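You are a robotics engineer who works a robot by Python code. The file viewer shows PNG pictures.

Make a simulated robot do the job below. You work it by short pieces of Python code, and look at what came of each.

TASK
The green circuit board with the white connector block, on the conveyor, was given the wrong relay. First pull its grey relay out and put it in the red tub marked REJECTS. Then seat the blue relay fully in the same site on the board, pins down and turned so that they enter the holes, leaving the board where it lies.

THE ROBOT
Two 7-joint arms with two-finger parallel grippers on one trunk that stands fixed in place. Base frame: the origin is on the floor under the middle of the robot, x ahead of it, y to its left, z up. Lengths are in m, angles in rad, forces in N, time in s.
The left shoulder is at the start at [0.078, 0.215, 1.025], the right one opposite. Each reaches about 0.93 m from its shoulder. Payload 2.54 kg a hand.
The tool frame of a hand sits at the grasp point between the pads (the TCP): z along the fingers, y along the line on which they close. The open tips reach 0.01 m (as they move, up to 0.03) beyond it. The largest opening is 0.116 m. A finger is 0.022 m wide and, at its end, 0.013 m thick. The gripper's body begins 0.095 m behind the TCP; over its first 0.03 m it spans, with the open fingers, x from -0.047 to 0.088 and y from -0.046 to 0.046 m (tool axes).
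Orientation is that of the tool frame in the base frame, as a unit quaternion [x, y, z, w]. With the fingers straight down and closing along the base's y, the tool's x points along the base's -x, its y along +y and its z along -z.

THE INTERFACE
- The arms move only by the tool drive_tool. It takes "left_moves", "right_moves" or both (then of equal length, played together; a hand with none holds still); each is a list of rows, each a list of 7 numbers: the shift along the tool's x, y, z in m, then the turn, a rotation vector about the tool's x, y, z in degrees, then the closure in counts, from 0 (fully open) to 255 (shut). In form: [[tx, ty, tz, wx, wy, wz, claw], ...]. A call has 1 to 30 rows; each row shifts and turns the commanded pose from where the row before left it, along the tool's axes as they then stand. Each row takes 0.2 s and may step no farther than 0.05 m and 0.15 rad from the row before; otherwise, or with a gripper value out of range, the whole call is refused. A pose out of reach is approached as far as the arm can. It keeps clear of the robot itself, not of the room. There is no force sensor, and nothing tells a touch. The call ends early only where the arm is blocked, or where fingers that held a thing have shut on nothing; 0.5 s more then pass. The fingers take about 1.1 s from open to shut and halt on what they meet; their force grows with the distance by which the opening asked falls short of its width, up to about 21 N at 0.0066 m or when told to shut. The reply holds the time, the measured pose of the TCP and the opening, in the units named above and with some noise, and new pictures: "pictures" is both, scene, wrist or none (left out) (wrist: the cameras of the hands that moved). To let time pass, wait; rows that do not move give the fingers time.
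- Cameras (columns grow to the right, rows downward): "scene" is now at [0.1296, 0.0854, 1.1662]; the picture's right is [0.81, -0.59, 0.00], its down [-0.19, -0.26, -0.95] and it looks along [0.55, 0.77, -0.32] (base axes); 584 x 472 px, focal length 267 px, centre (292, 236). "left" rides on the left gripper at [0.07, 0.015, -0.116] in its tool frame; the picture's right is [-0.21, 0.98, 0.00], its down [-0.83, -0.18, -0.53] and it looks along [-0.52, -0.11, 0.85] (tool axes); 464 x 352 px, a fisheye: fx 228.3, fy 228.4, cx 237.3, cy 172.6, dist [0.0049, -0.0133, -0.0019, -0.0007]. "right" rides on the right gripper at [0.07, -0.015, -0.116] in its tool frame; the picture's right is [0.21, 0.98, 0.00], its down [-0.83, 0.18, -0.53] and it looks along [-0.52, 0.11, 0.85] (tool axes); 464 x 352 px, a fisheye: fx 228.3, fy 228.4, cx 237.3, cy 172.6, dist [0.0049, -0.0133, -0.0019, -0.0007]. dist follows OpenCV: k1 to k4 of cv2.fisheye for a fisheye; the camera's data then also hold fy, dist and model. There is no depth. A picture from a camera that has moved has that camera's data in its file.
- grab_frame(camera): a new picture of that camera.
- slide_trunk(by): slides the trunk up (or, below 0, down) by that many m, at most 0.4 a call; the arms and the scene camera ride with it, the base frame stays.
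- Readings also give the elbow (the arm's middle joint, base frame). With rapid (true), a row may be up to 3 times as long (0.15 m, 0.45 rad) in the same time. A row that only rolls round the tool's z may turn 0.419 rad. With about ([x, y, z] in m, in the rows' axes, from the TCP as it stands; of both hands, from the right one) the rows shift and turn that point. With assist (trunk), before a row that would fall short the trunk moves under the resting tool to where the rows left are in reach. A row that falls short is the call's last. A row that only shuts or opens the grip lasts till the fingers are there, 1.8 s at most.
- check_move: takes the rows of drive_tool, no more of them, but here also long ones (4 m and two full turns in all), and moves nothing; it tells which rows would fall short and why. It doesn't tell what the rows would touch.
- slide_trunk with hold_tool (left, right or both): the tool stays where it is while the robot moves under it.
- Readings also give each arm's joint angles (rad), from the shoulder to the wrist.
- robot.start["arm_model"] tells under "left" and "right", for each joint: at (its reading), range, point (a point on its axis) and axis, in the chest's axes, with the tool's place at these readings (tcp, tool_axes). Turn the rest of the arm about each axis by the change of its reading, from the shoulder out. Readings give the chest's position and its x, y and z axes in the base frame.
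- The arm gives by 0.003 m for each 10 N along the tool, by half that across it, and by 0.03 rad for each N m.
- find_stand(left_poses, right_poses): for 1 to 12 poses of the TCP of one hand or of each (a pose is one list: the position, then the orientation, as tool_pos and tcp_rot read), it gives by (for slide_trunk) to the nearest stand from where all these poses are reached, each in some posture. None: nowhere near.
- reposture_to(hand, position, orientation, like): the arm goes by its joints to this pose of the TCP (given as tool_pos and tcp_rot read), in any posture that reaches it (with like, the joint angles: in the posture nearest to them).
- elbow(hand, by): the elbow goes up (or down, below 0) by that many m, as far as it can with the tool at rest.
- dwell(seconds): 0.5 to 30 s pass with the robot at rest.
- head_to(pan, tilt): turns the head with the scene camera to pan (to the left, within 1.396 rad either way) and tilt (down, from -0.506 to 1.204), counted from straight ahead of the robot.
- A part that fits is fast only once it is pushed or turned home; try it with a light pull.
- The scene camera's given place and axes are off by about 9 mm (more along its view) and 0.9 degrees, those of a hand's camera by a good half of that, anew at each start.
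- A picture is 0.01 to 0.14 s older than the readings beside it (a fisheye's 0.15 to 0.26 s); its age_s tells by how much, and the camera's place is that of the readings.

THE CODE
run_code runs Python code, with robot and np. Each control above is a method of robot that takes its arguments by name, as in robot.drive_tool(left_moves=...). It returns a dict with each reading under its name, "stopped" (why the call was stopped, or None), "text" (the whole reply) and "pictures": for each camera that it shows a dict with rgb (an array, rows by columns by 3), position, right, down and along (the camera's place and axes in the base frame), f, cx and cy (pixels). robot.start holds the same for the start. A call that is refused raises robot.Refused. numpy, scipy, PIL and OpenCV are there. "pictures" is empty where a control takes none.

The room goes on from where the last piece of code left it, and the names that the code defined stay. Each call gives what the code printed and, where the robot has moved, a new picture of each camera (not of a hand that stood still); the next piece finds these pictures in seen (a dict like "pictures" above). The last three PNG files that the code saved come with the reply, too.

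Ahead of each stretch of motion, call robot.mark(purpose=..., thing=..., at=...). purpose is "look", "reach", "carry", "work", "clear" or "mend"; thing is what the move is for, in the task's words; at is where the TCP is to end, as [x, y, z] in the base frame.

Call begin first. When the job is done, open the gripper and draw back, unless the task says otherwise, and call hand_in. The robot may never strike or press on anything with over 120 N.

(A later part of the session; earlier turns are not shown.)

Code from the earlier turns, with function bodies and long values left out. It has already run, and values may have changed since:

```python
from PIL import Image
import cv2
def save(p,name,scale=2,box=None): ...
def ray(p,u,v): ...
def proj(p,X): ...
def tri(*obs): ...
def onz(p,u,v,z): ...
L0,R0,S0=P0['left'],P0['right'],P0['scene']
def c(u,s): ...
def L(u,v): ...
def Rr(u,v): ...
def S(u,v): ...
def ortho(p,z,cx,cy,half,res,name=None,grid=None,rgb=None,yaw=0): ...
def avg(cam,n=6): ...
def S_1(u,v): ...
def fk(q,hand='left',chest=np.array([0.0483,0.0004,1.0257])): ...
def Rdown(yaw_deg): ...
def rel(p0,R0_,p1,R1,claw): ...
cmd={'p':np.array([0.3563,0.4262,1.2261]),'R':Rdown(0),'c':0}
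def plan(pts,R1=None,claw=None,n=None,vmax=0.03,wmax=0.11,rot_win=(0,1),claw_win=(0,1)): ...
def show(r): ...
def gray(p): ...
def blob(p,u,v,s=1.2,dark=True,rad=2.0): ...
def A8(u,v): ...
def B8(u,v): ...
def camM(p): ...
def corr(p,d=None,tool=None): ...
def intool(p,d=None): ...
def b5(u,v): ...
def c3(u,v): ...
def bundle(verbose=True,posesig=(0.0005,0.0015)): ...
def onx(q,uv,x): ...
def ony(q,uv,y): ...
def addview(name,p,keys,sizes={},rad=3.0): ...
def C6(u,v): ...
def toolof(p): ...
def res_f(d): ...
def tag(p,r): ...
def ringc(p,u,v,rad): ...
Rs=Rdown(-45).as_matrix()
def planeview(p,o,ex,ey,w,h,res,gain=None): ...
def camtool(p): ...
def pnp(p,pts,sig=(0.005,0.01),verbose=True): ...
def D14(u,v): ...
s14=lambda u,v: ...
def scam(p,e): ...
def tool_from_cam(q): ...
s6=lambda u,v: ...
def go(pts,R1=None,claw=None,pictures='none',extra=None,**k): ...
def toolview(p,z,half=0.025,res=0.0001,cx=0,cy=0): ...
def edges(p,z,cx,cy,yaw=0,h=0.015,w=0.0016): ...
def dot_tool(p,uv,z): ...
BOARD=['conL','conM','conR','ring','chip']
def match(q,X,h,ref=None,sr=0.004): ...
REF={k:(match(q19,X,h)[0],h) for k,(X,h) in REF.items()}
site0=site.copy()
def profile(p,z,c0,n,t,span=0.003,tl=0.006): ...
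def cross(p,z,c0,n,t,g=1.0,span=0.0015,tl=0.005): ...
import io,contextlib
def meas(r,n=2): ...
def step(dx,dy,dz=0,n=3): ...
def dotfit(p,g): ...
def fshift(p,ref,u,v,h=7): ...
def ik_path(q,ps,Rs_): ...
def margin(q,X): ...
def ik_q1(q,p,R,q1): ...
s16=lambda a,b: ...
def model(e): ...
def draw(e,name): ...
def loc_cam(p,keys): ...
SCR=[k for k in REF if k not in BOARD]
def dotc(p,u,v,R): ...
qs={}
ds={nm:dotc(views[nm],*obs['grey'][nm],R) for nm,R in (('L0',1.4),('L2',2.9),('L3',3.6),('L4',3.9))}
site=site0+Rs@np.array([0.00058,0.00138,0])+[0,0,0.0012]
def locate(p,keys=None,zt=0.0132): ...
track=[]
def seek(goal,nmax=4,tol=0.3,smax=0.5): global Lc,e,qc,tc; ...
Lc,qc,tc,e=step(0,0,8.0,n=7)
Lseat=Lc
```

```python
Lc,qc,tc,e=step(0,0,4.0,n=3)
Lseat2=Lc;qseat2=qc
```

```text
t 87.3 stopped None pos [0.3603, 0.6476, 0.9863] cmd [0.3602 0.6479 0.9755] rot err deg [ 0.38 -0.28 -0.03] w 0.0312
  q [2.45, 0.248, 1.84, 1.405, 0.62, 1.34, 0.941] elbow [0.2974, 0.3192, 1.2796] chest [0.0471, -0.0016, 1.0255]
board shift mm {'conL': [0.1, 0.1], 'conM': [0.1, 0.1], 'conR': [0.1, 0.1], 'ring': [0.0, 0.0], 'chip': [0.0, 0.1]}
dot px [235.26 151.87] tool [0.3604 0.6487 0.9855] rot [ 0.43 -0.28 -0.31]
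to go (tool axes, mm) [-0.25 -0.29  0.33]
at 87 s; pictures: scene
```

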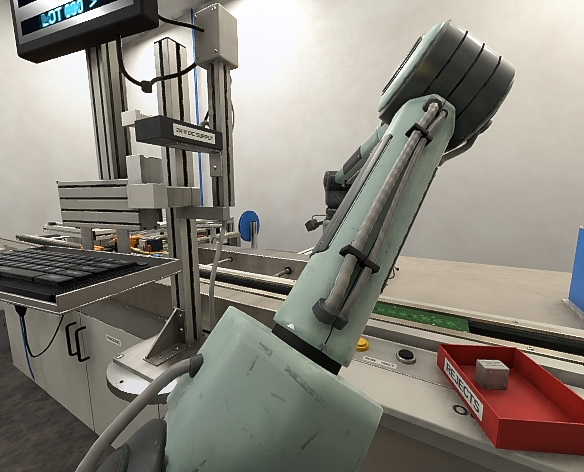

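```python
robot.mark(purpose="work",thing="light pull to check that the blue relay holds",at=[0.3605,0.6486,0.987])
r=go([[0.3604,0.6478,0.9872]],n=6,extra=[255]*3)
Lc,qc,tc,e=meas(r,3); Lpull=Lc
print([fshift(Lpull,Lseat,*uv) for uv in ((222,104),(252,100),(228,211),(160,148),(304,117))])
save(Lc,'l.png',6,(140,70,330,230))
```

```text
t 89.2 stopped None pos [0.3601, 0.648, 0.9876] cmd [0.3604 0.6478 0.9872] rot err deg [-0.11  0.04  0.07] w 0.0312
  q [2.452, 0.246, 1.836, 1.401, 0.618, 1.354, 0.942] elbow [0.2927, 0.3186, 1.2793] chest [0.0486, -0.0003, 1.0248]
board shift mm {'conL': [-0.1, -0.2], 'conM': [-0.0, -0.2], 'conR': [-0.1, -0.2], 'ring': [-0.1, -0.2], 'chip': [0.0, 0.1]}
dot px [235.25 151.84] tool [0.3605 0.6485 0.9871] rot [-0.1   0.04 -0.22]
to go (tool axes, mm) [-0.09 -0.02  2.  ]
[[0.2, -0.9], [0.0, -0.9], [0.2, -1.6], [1.2, -1.8], [0.3, -1.3]]
at 89 s; pictures: scene, l.png
```

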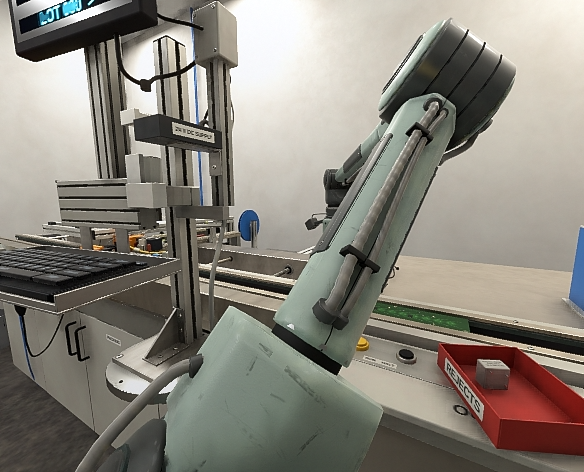

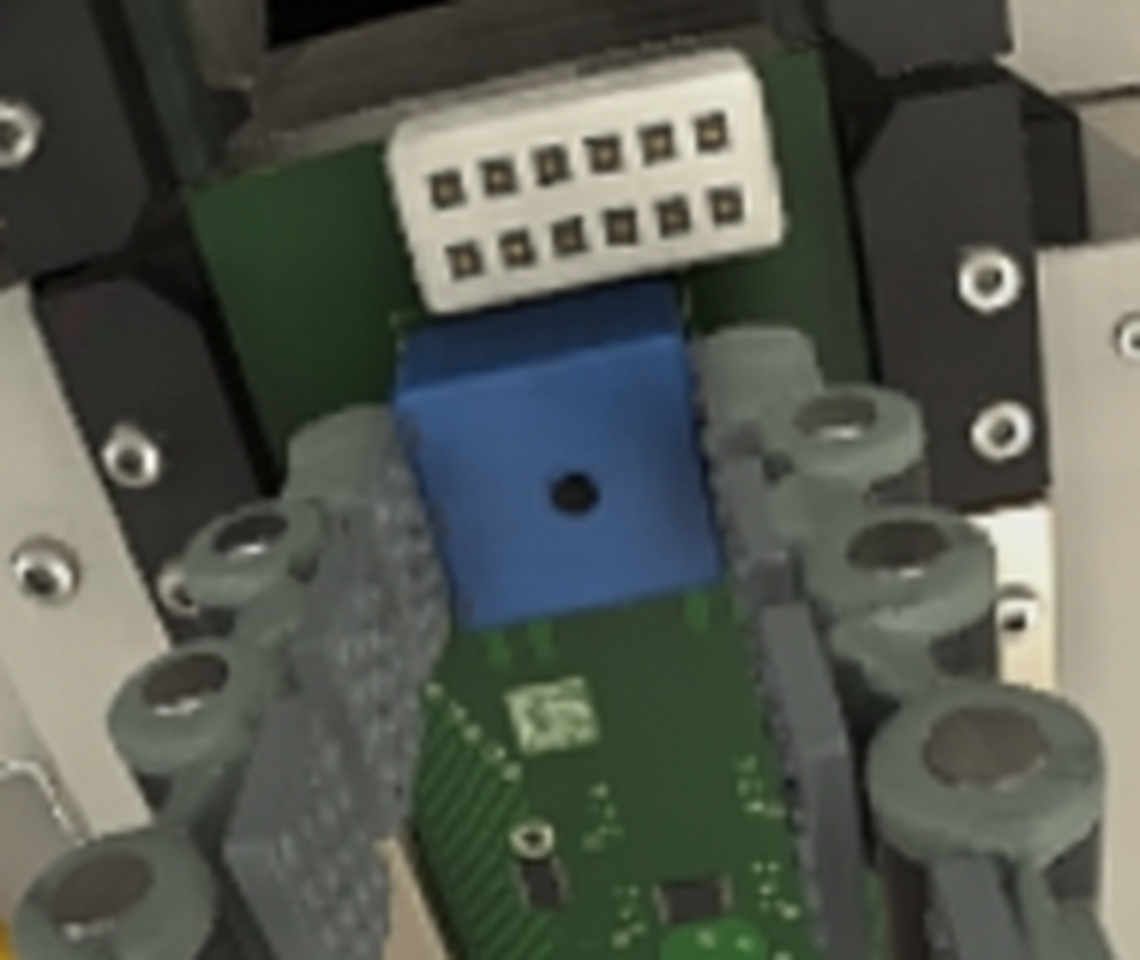

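```python
site=site+Rs@np.array([0.0004,0.00018,0])+[0,0,0.0004]
robot.mark(purpose="work",thing="lift the freed blue relay clear and press it home again",at=[0.3605,0.6486,0.9856])
rows,new=plan([[0.3608,0.6475,0.997]],n=3); cmd.update(new); rows2,new=plan([[0.3610,0.6474,0.9875]],n=5); cmd.update(new)
r=robot.drive_tool(left_moves=rows+rows2+[[0,0,0,0,0,0,255]]*3); show(r)
Lc,qc,tc,e=meas(r,3)
```

```text
t 91.5 stopped None pos [0.3615, 0.6472, 0.9893] cmd [0.361  0.6474 0.9875] rot err deg [ 0.04  0.11 -0.03] w 0.0312
  q [2.459, 0.244, 1.841, 1.403, 0.607, 1.349, 0.949] elbow [0.2935, 0.3165, 1.2826] chest [0.048, -0.0015, 1.028]
board shift mm {'conL': [-0.2, -0.2], 'conM': [-0.2, -0.3], 'conR': [-0.2, -0.3], 'ring': [-0.1, -0.3], 'chip': [-0.1, -0.1]}
dot px [235.27 151.84] tool [0.3606 0.6478 0.9889] rot [ 0.09  0.12 -0.22]
to go (tool axes, mm) [0.63 0.38 3.41]
at 92 s; pictures: scene
```

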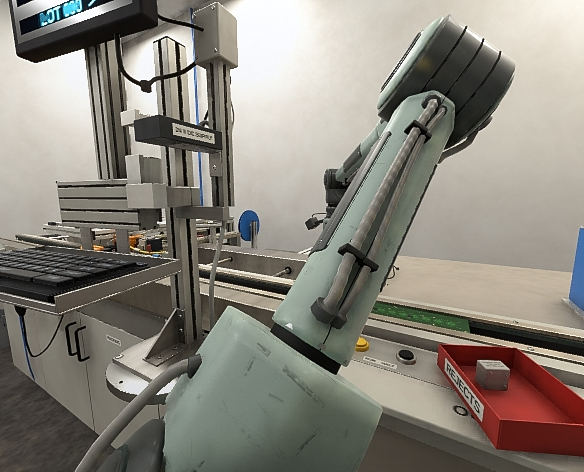

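```python
def seek(goal,nmax=4,tol=0.12,smax=0.5):
    global Lc,qc,tc,e
    for i in range(nmax):
        g_=e@Rs*1000; d=np.array(goal)+g_[:2]
        if g_[2]<3.0 or np.linalg.norm(d)<tol: break
        d=d/np.linalg.norm(d)*min(smax,max(0.35,np.linalg.norm(d)))
        with contextlib.redirect_stdout(io.StringIO()): Lc,qc,tc,e=step(d[0],d[1],0,n=1)
        g2=e@Rs*1000; track.append(g2); print('cmd',cmd['p'].round(4),'at',(-g2[:2]).round(2),'to seat',g2[2].round(2))
seek([0,0])
```

```text
cmd [0.3609 0.6479 0.9875] at [-0.92  0.76] to seat 3.38
cmd [0.3604 0.6479 0.9875] at [-0.77  0.61] to seat 3.37
cmd [0.3599 0.648  0.9875] at [-0.08 -0.16] to seat 3.08
cmd [0.36   0.6483 0.9875] at [ 0.01 -0.22] to seat 2.15
at 96 s; pictures: scene
```

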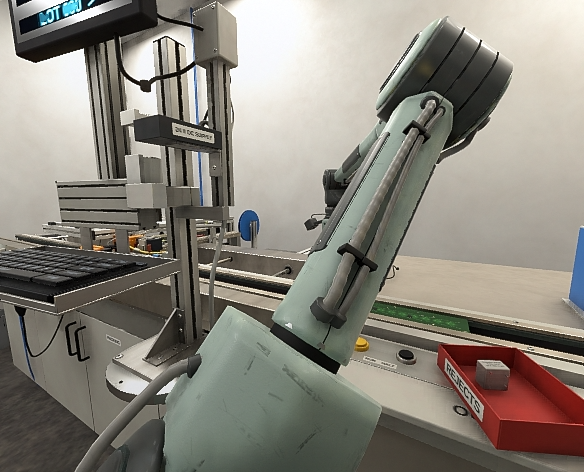

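```python
robot.mark(purpose="work",thing="press the blue relay home in its site",at=[0.3605,0.6486,0.9855])
Lc,qc,tc,e=step(0,0,2.4,n=3)
```

```text
t 97.4 stopped None pos [0.3592, 0.6487, 0.9862] cmd [0.36   0.6483 0.9851] rot err deg [-0.19 -0.17 -0.03] w 0.0312
  q [2.456, 0.253, 1.843, 1.403, 0.613, 1.346, 0.942] elbow [0.2945, 0.3232, 1.2817] chest [0.0482, -0.0018, 1.028]
board shift mm {'conL': [0.4, -0.4], 'conM': [0.4, -0.5], 'conR': [0.4, -0.5], 'ring': [0.2, -0.4], 'chip': [0.3, -0.2]}
dot px [235.26 151.85] tool [0.3599 0.6491 0.9858] rot [-0.21 -0.09 -0.23]
to go (tool axes, mm) [-0.03 -0.12  0.3 ]
at 97 s; pictures: scene
```

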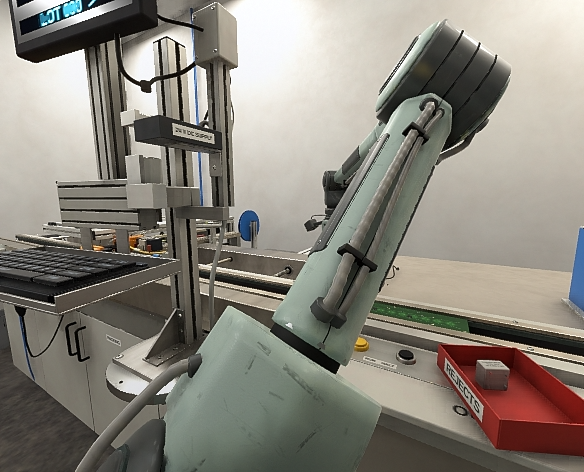

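```python
Lc,qc,tc,e=step(0,0,9.0,n=5)
Lseat3=Lc;qseat3=qc
save(Lc,'l.png',6,(140,70,330,230))
```

```text
t 99.3 stopped None pos [0.3591, 0.6483, 0.986] cmd [0.36   0.6483 0.9761] rot err deg [ 0.32 -0.13 -0.03] w 0.0312
  q [2.452, 0.25, 1.841, 1.407, 0.616, 1.337, 0.941] elbow [0.2948, 0.3201, 1.2793] chest [0.0468, -0.002, 1.027]
board shift mm {'conL': [0.4, -0.4], 'conM': [0.4, -0.4], 'conR': [0.4, -0.4], 'ring': [0.1, -0.4], 'chip': [0.4, -0.1]}
dot px [235.26 151.84] tool [0.3599 0.6488 0.9856] rot [ 0.25 -0.12 -0.26]
to go (tool axes, mm) [-0.07 -0.09  0.11]
at 99 s; pictures: scene, l.png
```

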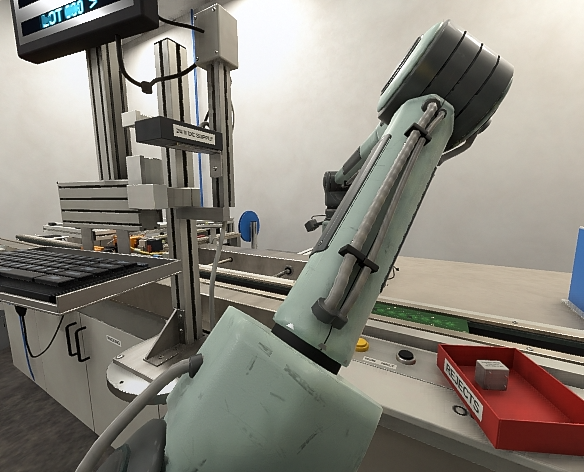

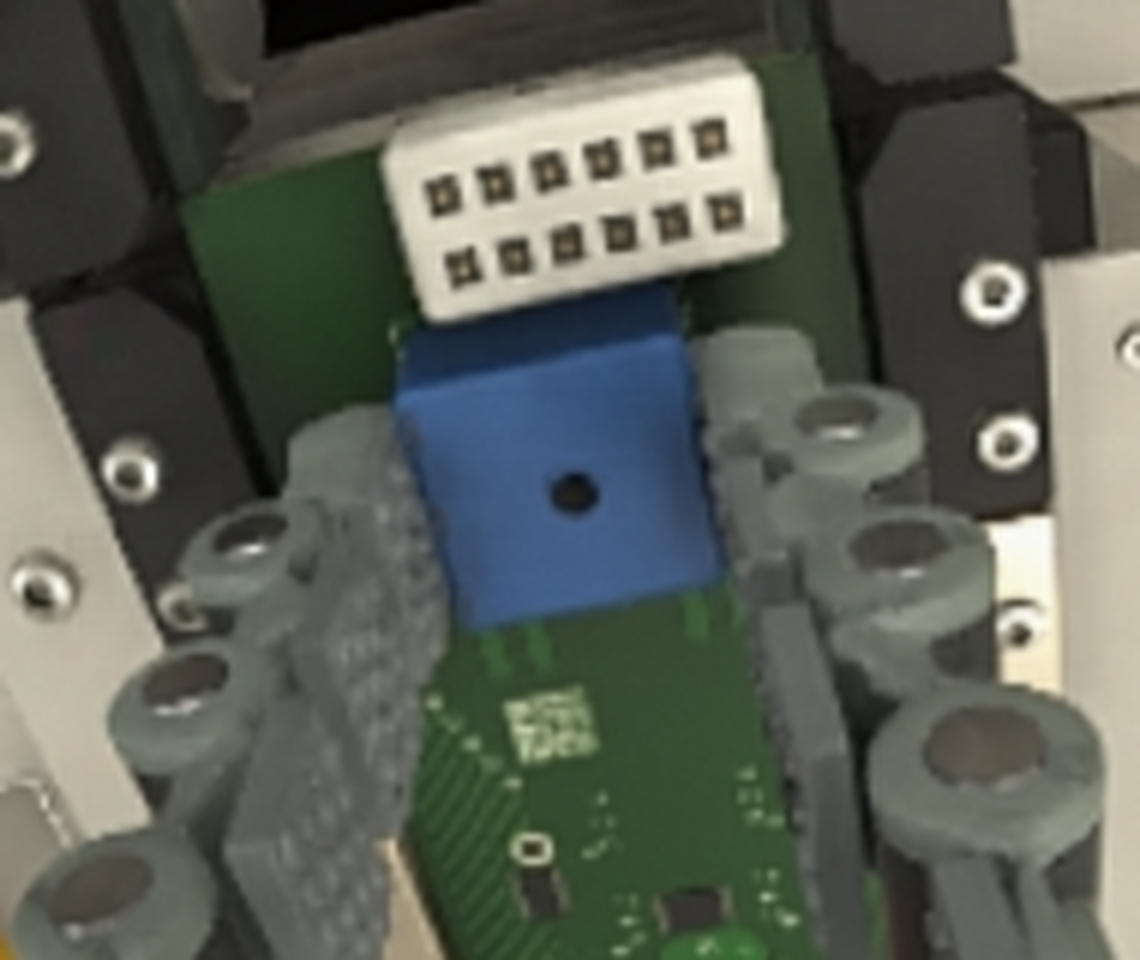

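```python
robot.mark(purpose="clear",thing="the seated blue relay",at=[0.385,0.59,1.06])
rows,new=plan([[0.3602,0.6481,0.9848]],n=3); cmd.update(new)
rows.append([0,0,0,0,0,0,150]); cmd['c']=150
r=robot.drive_tool(left_moves=rows); show(r)
if r['left_grip_width']>0.04:
    r40=go([[0.3602,0.6481,1.005]],n=3,extra=[150]*2)
    L40=tag(avg('left',4),r40); q40=loc_cam(L40,SCR)
    print({k:((match(q40,*REF[k])[0]-REF[k][0])@Rs*1000).round(2)[:2].tolist() for k in BOARD})
    d40=dotc(L40,*proj(q40,[0.3604,0.6487,0.9724])[0],3.4); print(((onz(q40,*d40,0.9724)-site0)@Rs*1000).round(2))
    ims=[np.clip(planeview(q,[0.3604,0.6487,0.971],Rs[:,1],-Rs[:,0],0.06,0.07,0.0001)*1.2,0,255).astype(np.uint8) for q in (qs['L3'],q40)]
    Image.fromarray(np.hstack(ims)).save('o.png')
```

```text
t 100.8 stopped None pos [0.3596, 0.6494, 0.9855] cmd [0.3602 0.6481 0.9848] rot err deg [ 0.02 -0.26 -0.03] w 0.0478
  q [2.452, 0.25, 1.84, 1.407, 0.618, 1.34, 0.939] elbow [0.2947, 0.3176, 1.2828] chest [0.0477, -0.0, 1.025]
t 101.9 stopped None pos [0.3595, 0.6479, 1.0067] cmd [0.3602 0.6481 1.005 ] rot err deg [ 0.02 -0.26 -0.03] w 0.0478
  q [2.468, 0.241, 1.817, 1.374, 0.609, 1.389, 0.948] elbow [0.2927, 0.3161, 1.2856] chest [0.0477, -0.0, 1.025]
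{'conL': [0.6, -0.7], 'conM': [0.6, -0.7], 'conR': [0.6, -0.7], 'ring': [0.4, -0.6], 'chip': [0.4, -0.4]}
[ 1.44  0.79 -1.67]
at 102 s; pictures: scene, left, o.png
```

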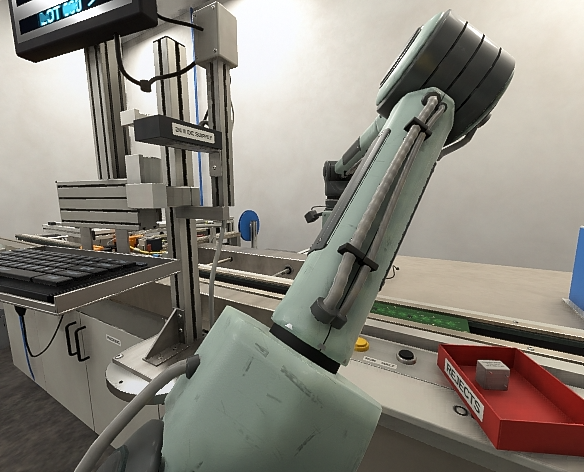

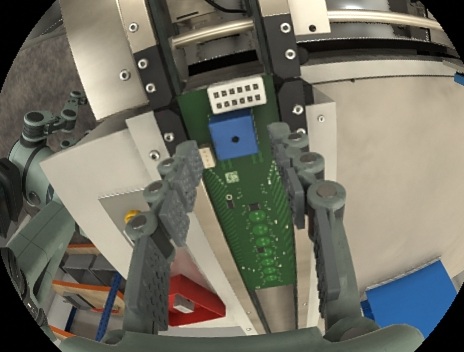

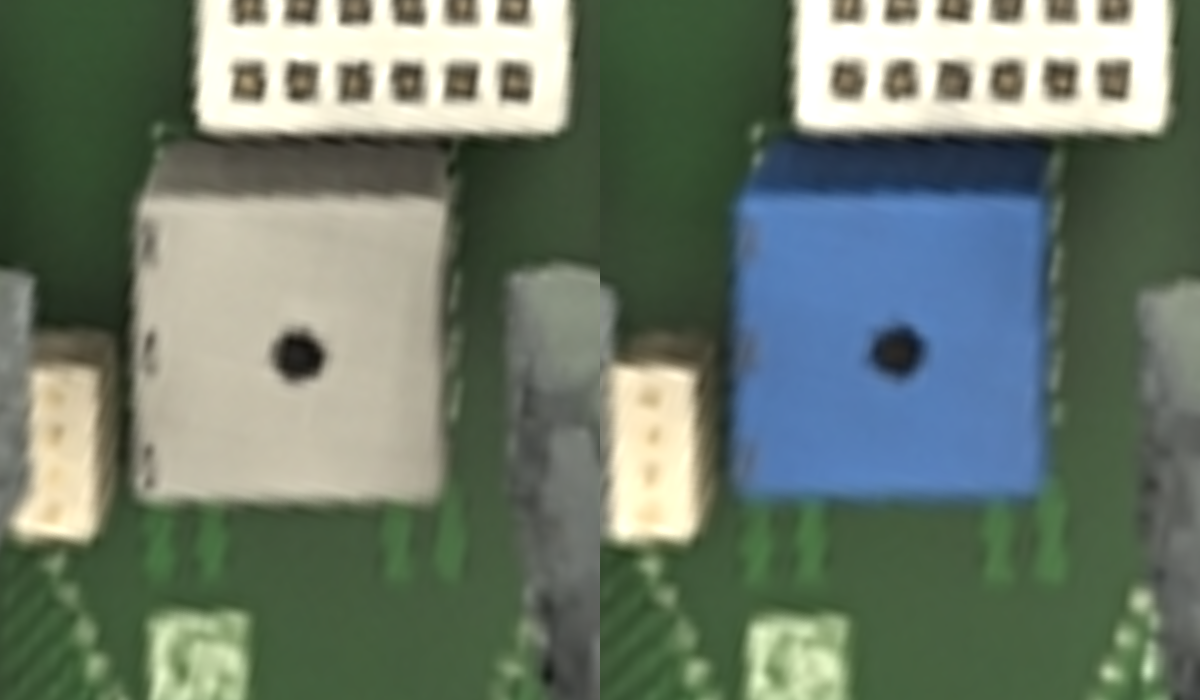

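```python
robot.mark(purpose="clear",thing="the seated blue relay",at=[0.36,0.56,1.11])
r41=go([[0.36,0.64,1.07],[0.36,0.56,1.11]],claw=60,vmax=0.035,claw_win=(0.3,1),extra=[60])
L41=tag(avg('left',4),r41); q41=loc_cam(L41,SCR)
print({k:((match(q41,*REF[k])[0]-REF[k][0])@Rs*1000).round(2)[:2].tolist() for k in BOARD})
d41=dotc(L41,*proj(q41,[0.3604,0.6487,0.9724])[0],2.1)
X,er=tri((q40,*d40),(q41,*d41)); print('blue dot',X,er,'grey was',tri(*[(qs[n],*ds[n]) for n in ('L0','L2','L3')])[0])
save(L41,'l.png',3); R41=avg('right',1)
Image.fromarray(np.hstack([cv2.resize(np.asarray(p['rgb']).astype(np.uint8)[70:230,320:464],None,fx=4,fy=4,interpolation=cv2.INTER_CUBIC) for p in (R0,R41)])).save('r.png')
```

```text
t 103.7 stopped None pos [0.3572, 0.5597, 1.1106] cmd [0.36 0.56 1.11] rot err deg [-0.11  0.04  0.07] w 0.0885
  q [2.583, -0.005, 1.763, 1.429, 0.548, 1.595, 1.021] elbow [0.2667, 0.2343, 1.321] chest [0.0479, -0.0008, 1.0261]
{'conL': [0.4, -0.8], 'conM': [0.5, -0.8], 'conR': [0.4, -0.8], 'ring': [0.3, -0.3], 'chip': [-0.2, -0.3]}
blue dot [0.3601 0.6491 0.9729] [0.0001, 0.0001] grey was [0.3604 0.6487 0.9724]
at 104 s; pictures: scene, left, l.png, r.png
```

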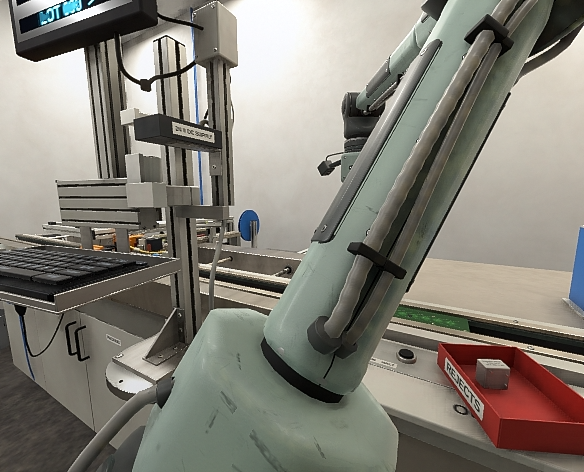

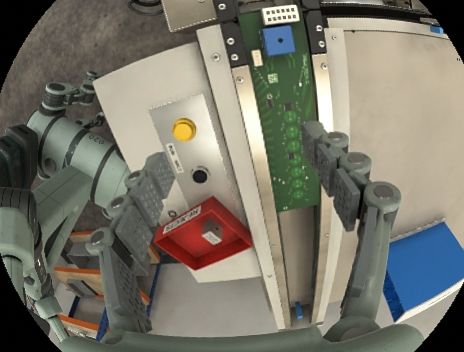

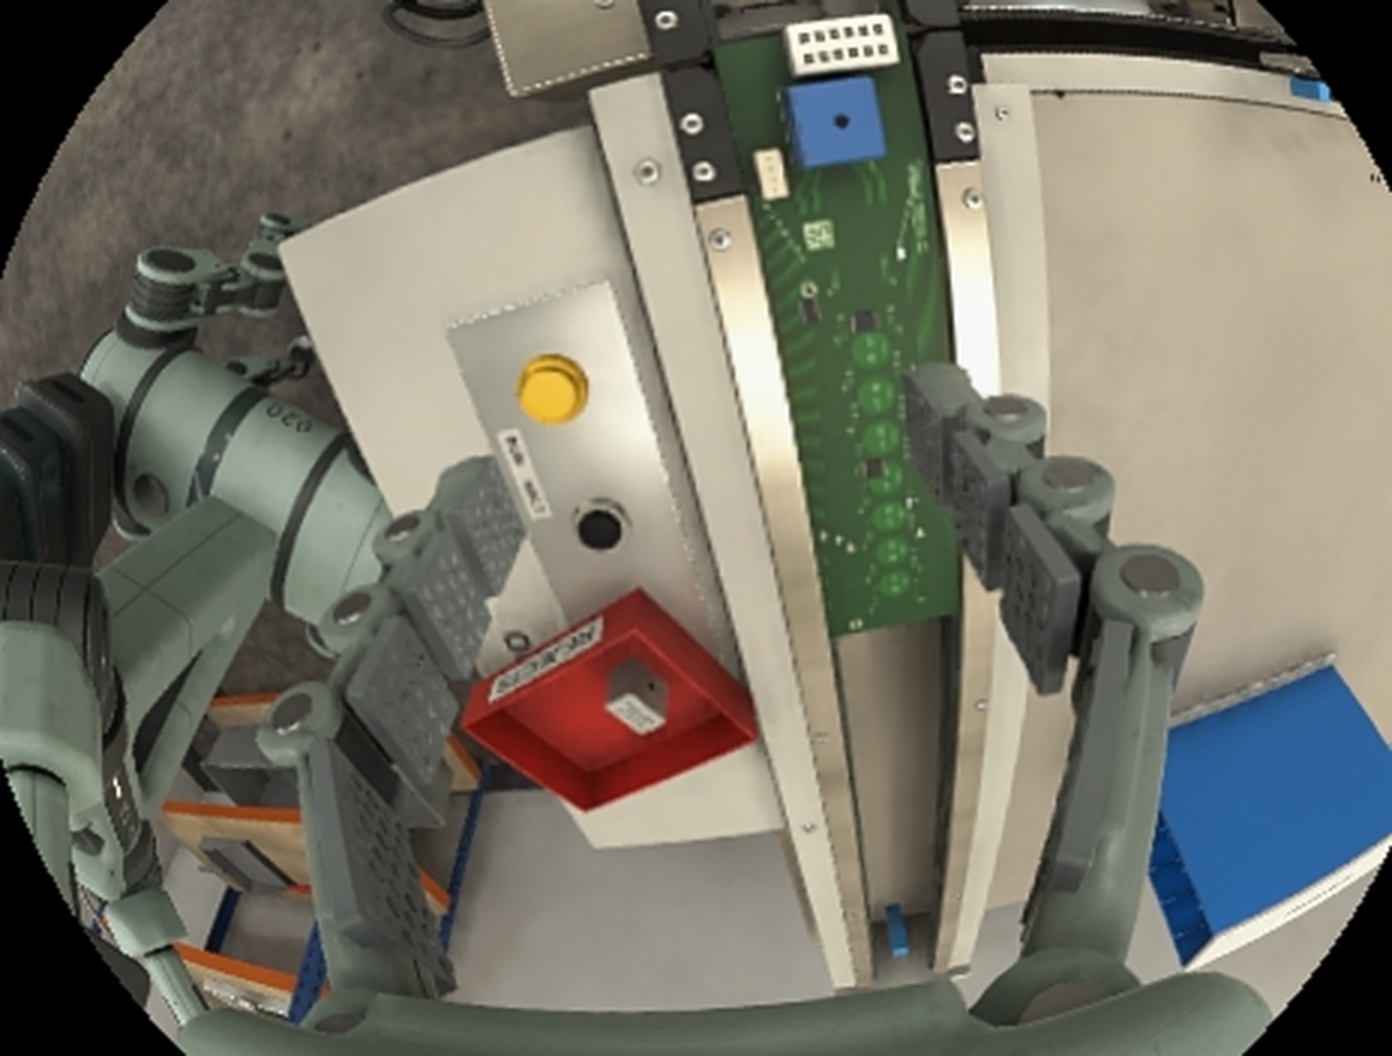

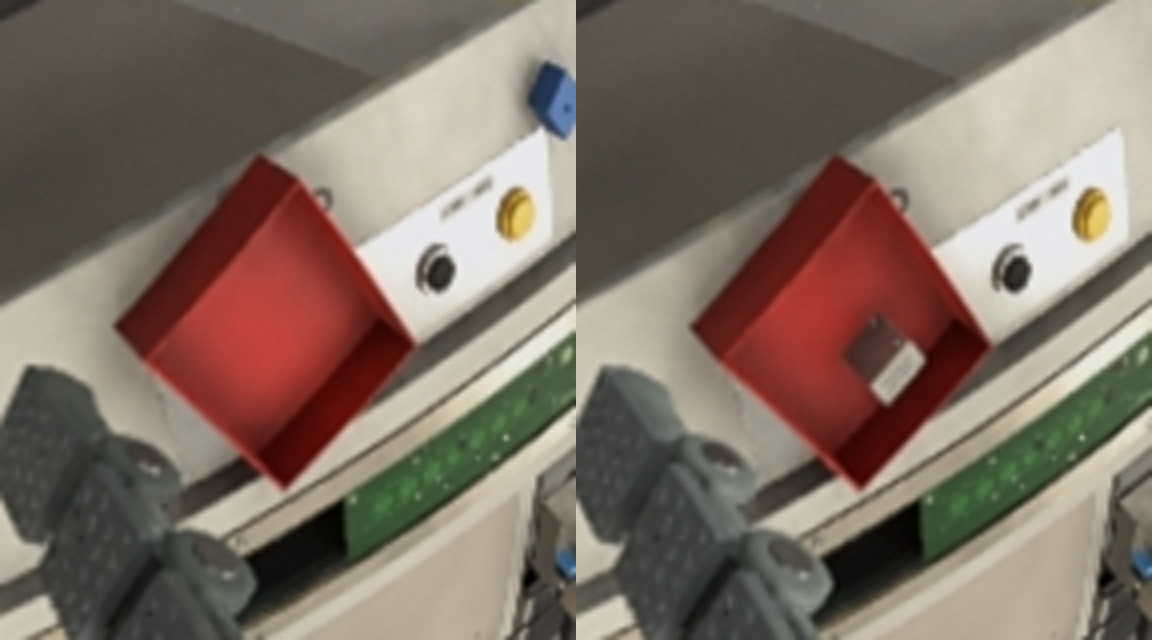

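Request:
hand_in()

```text
Handed in.
```

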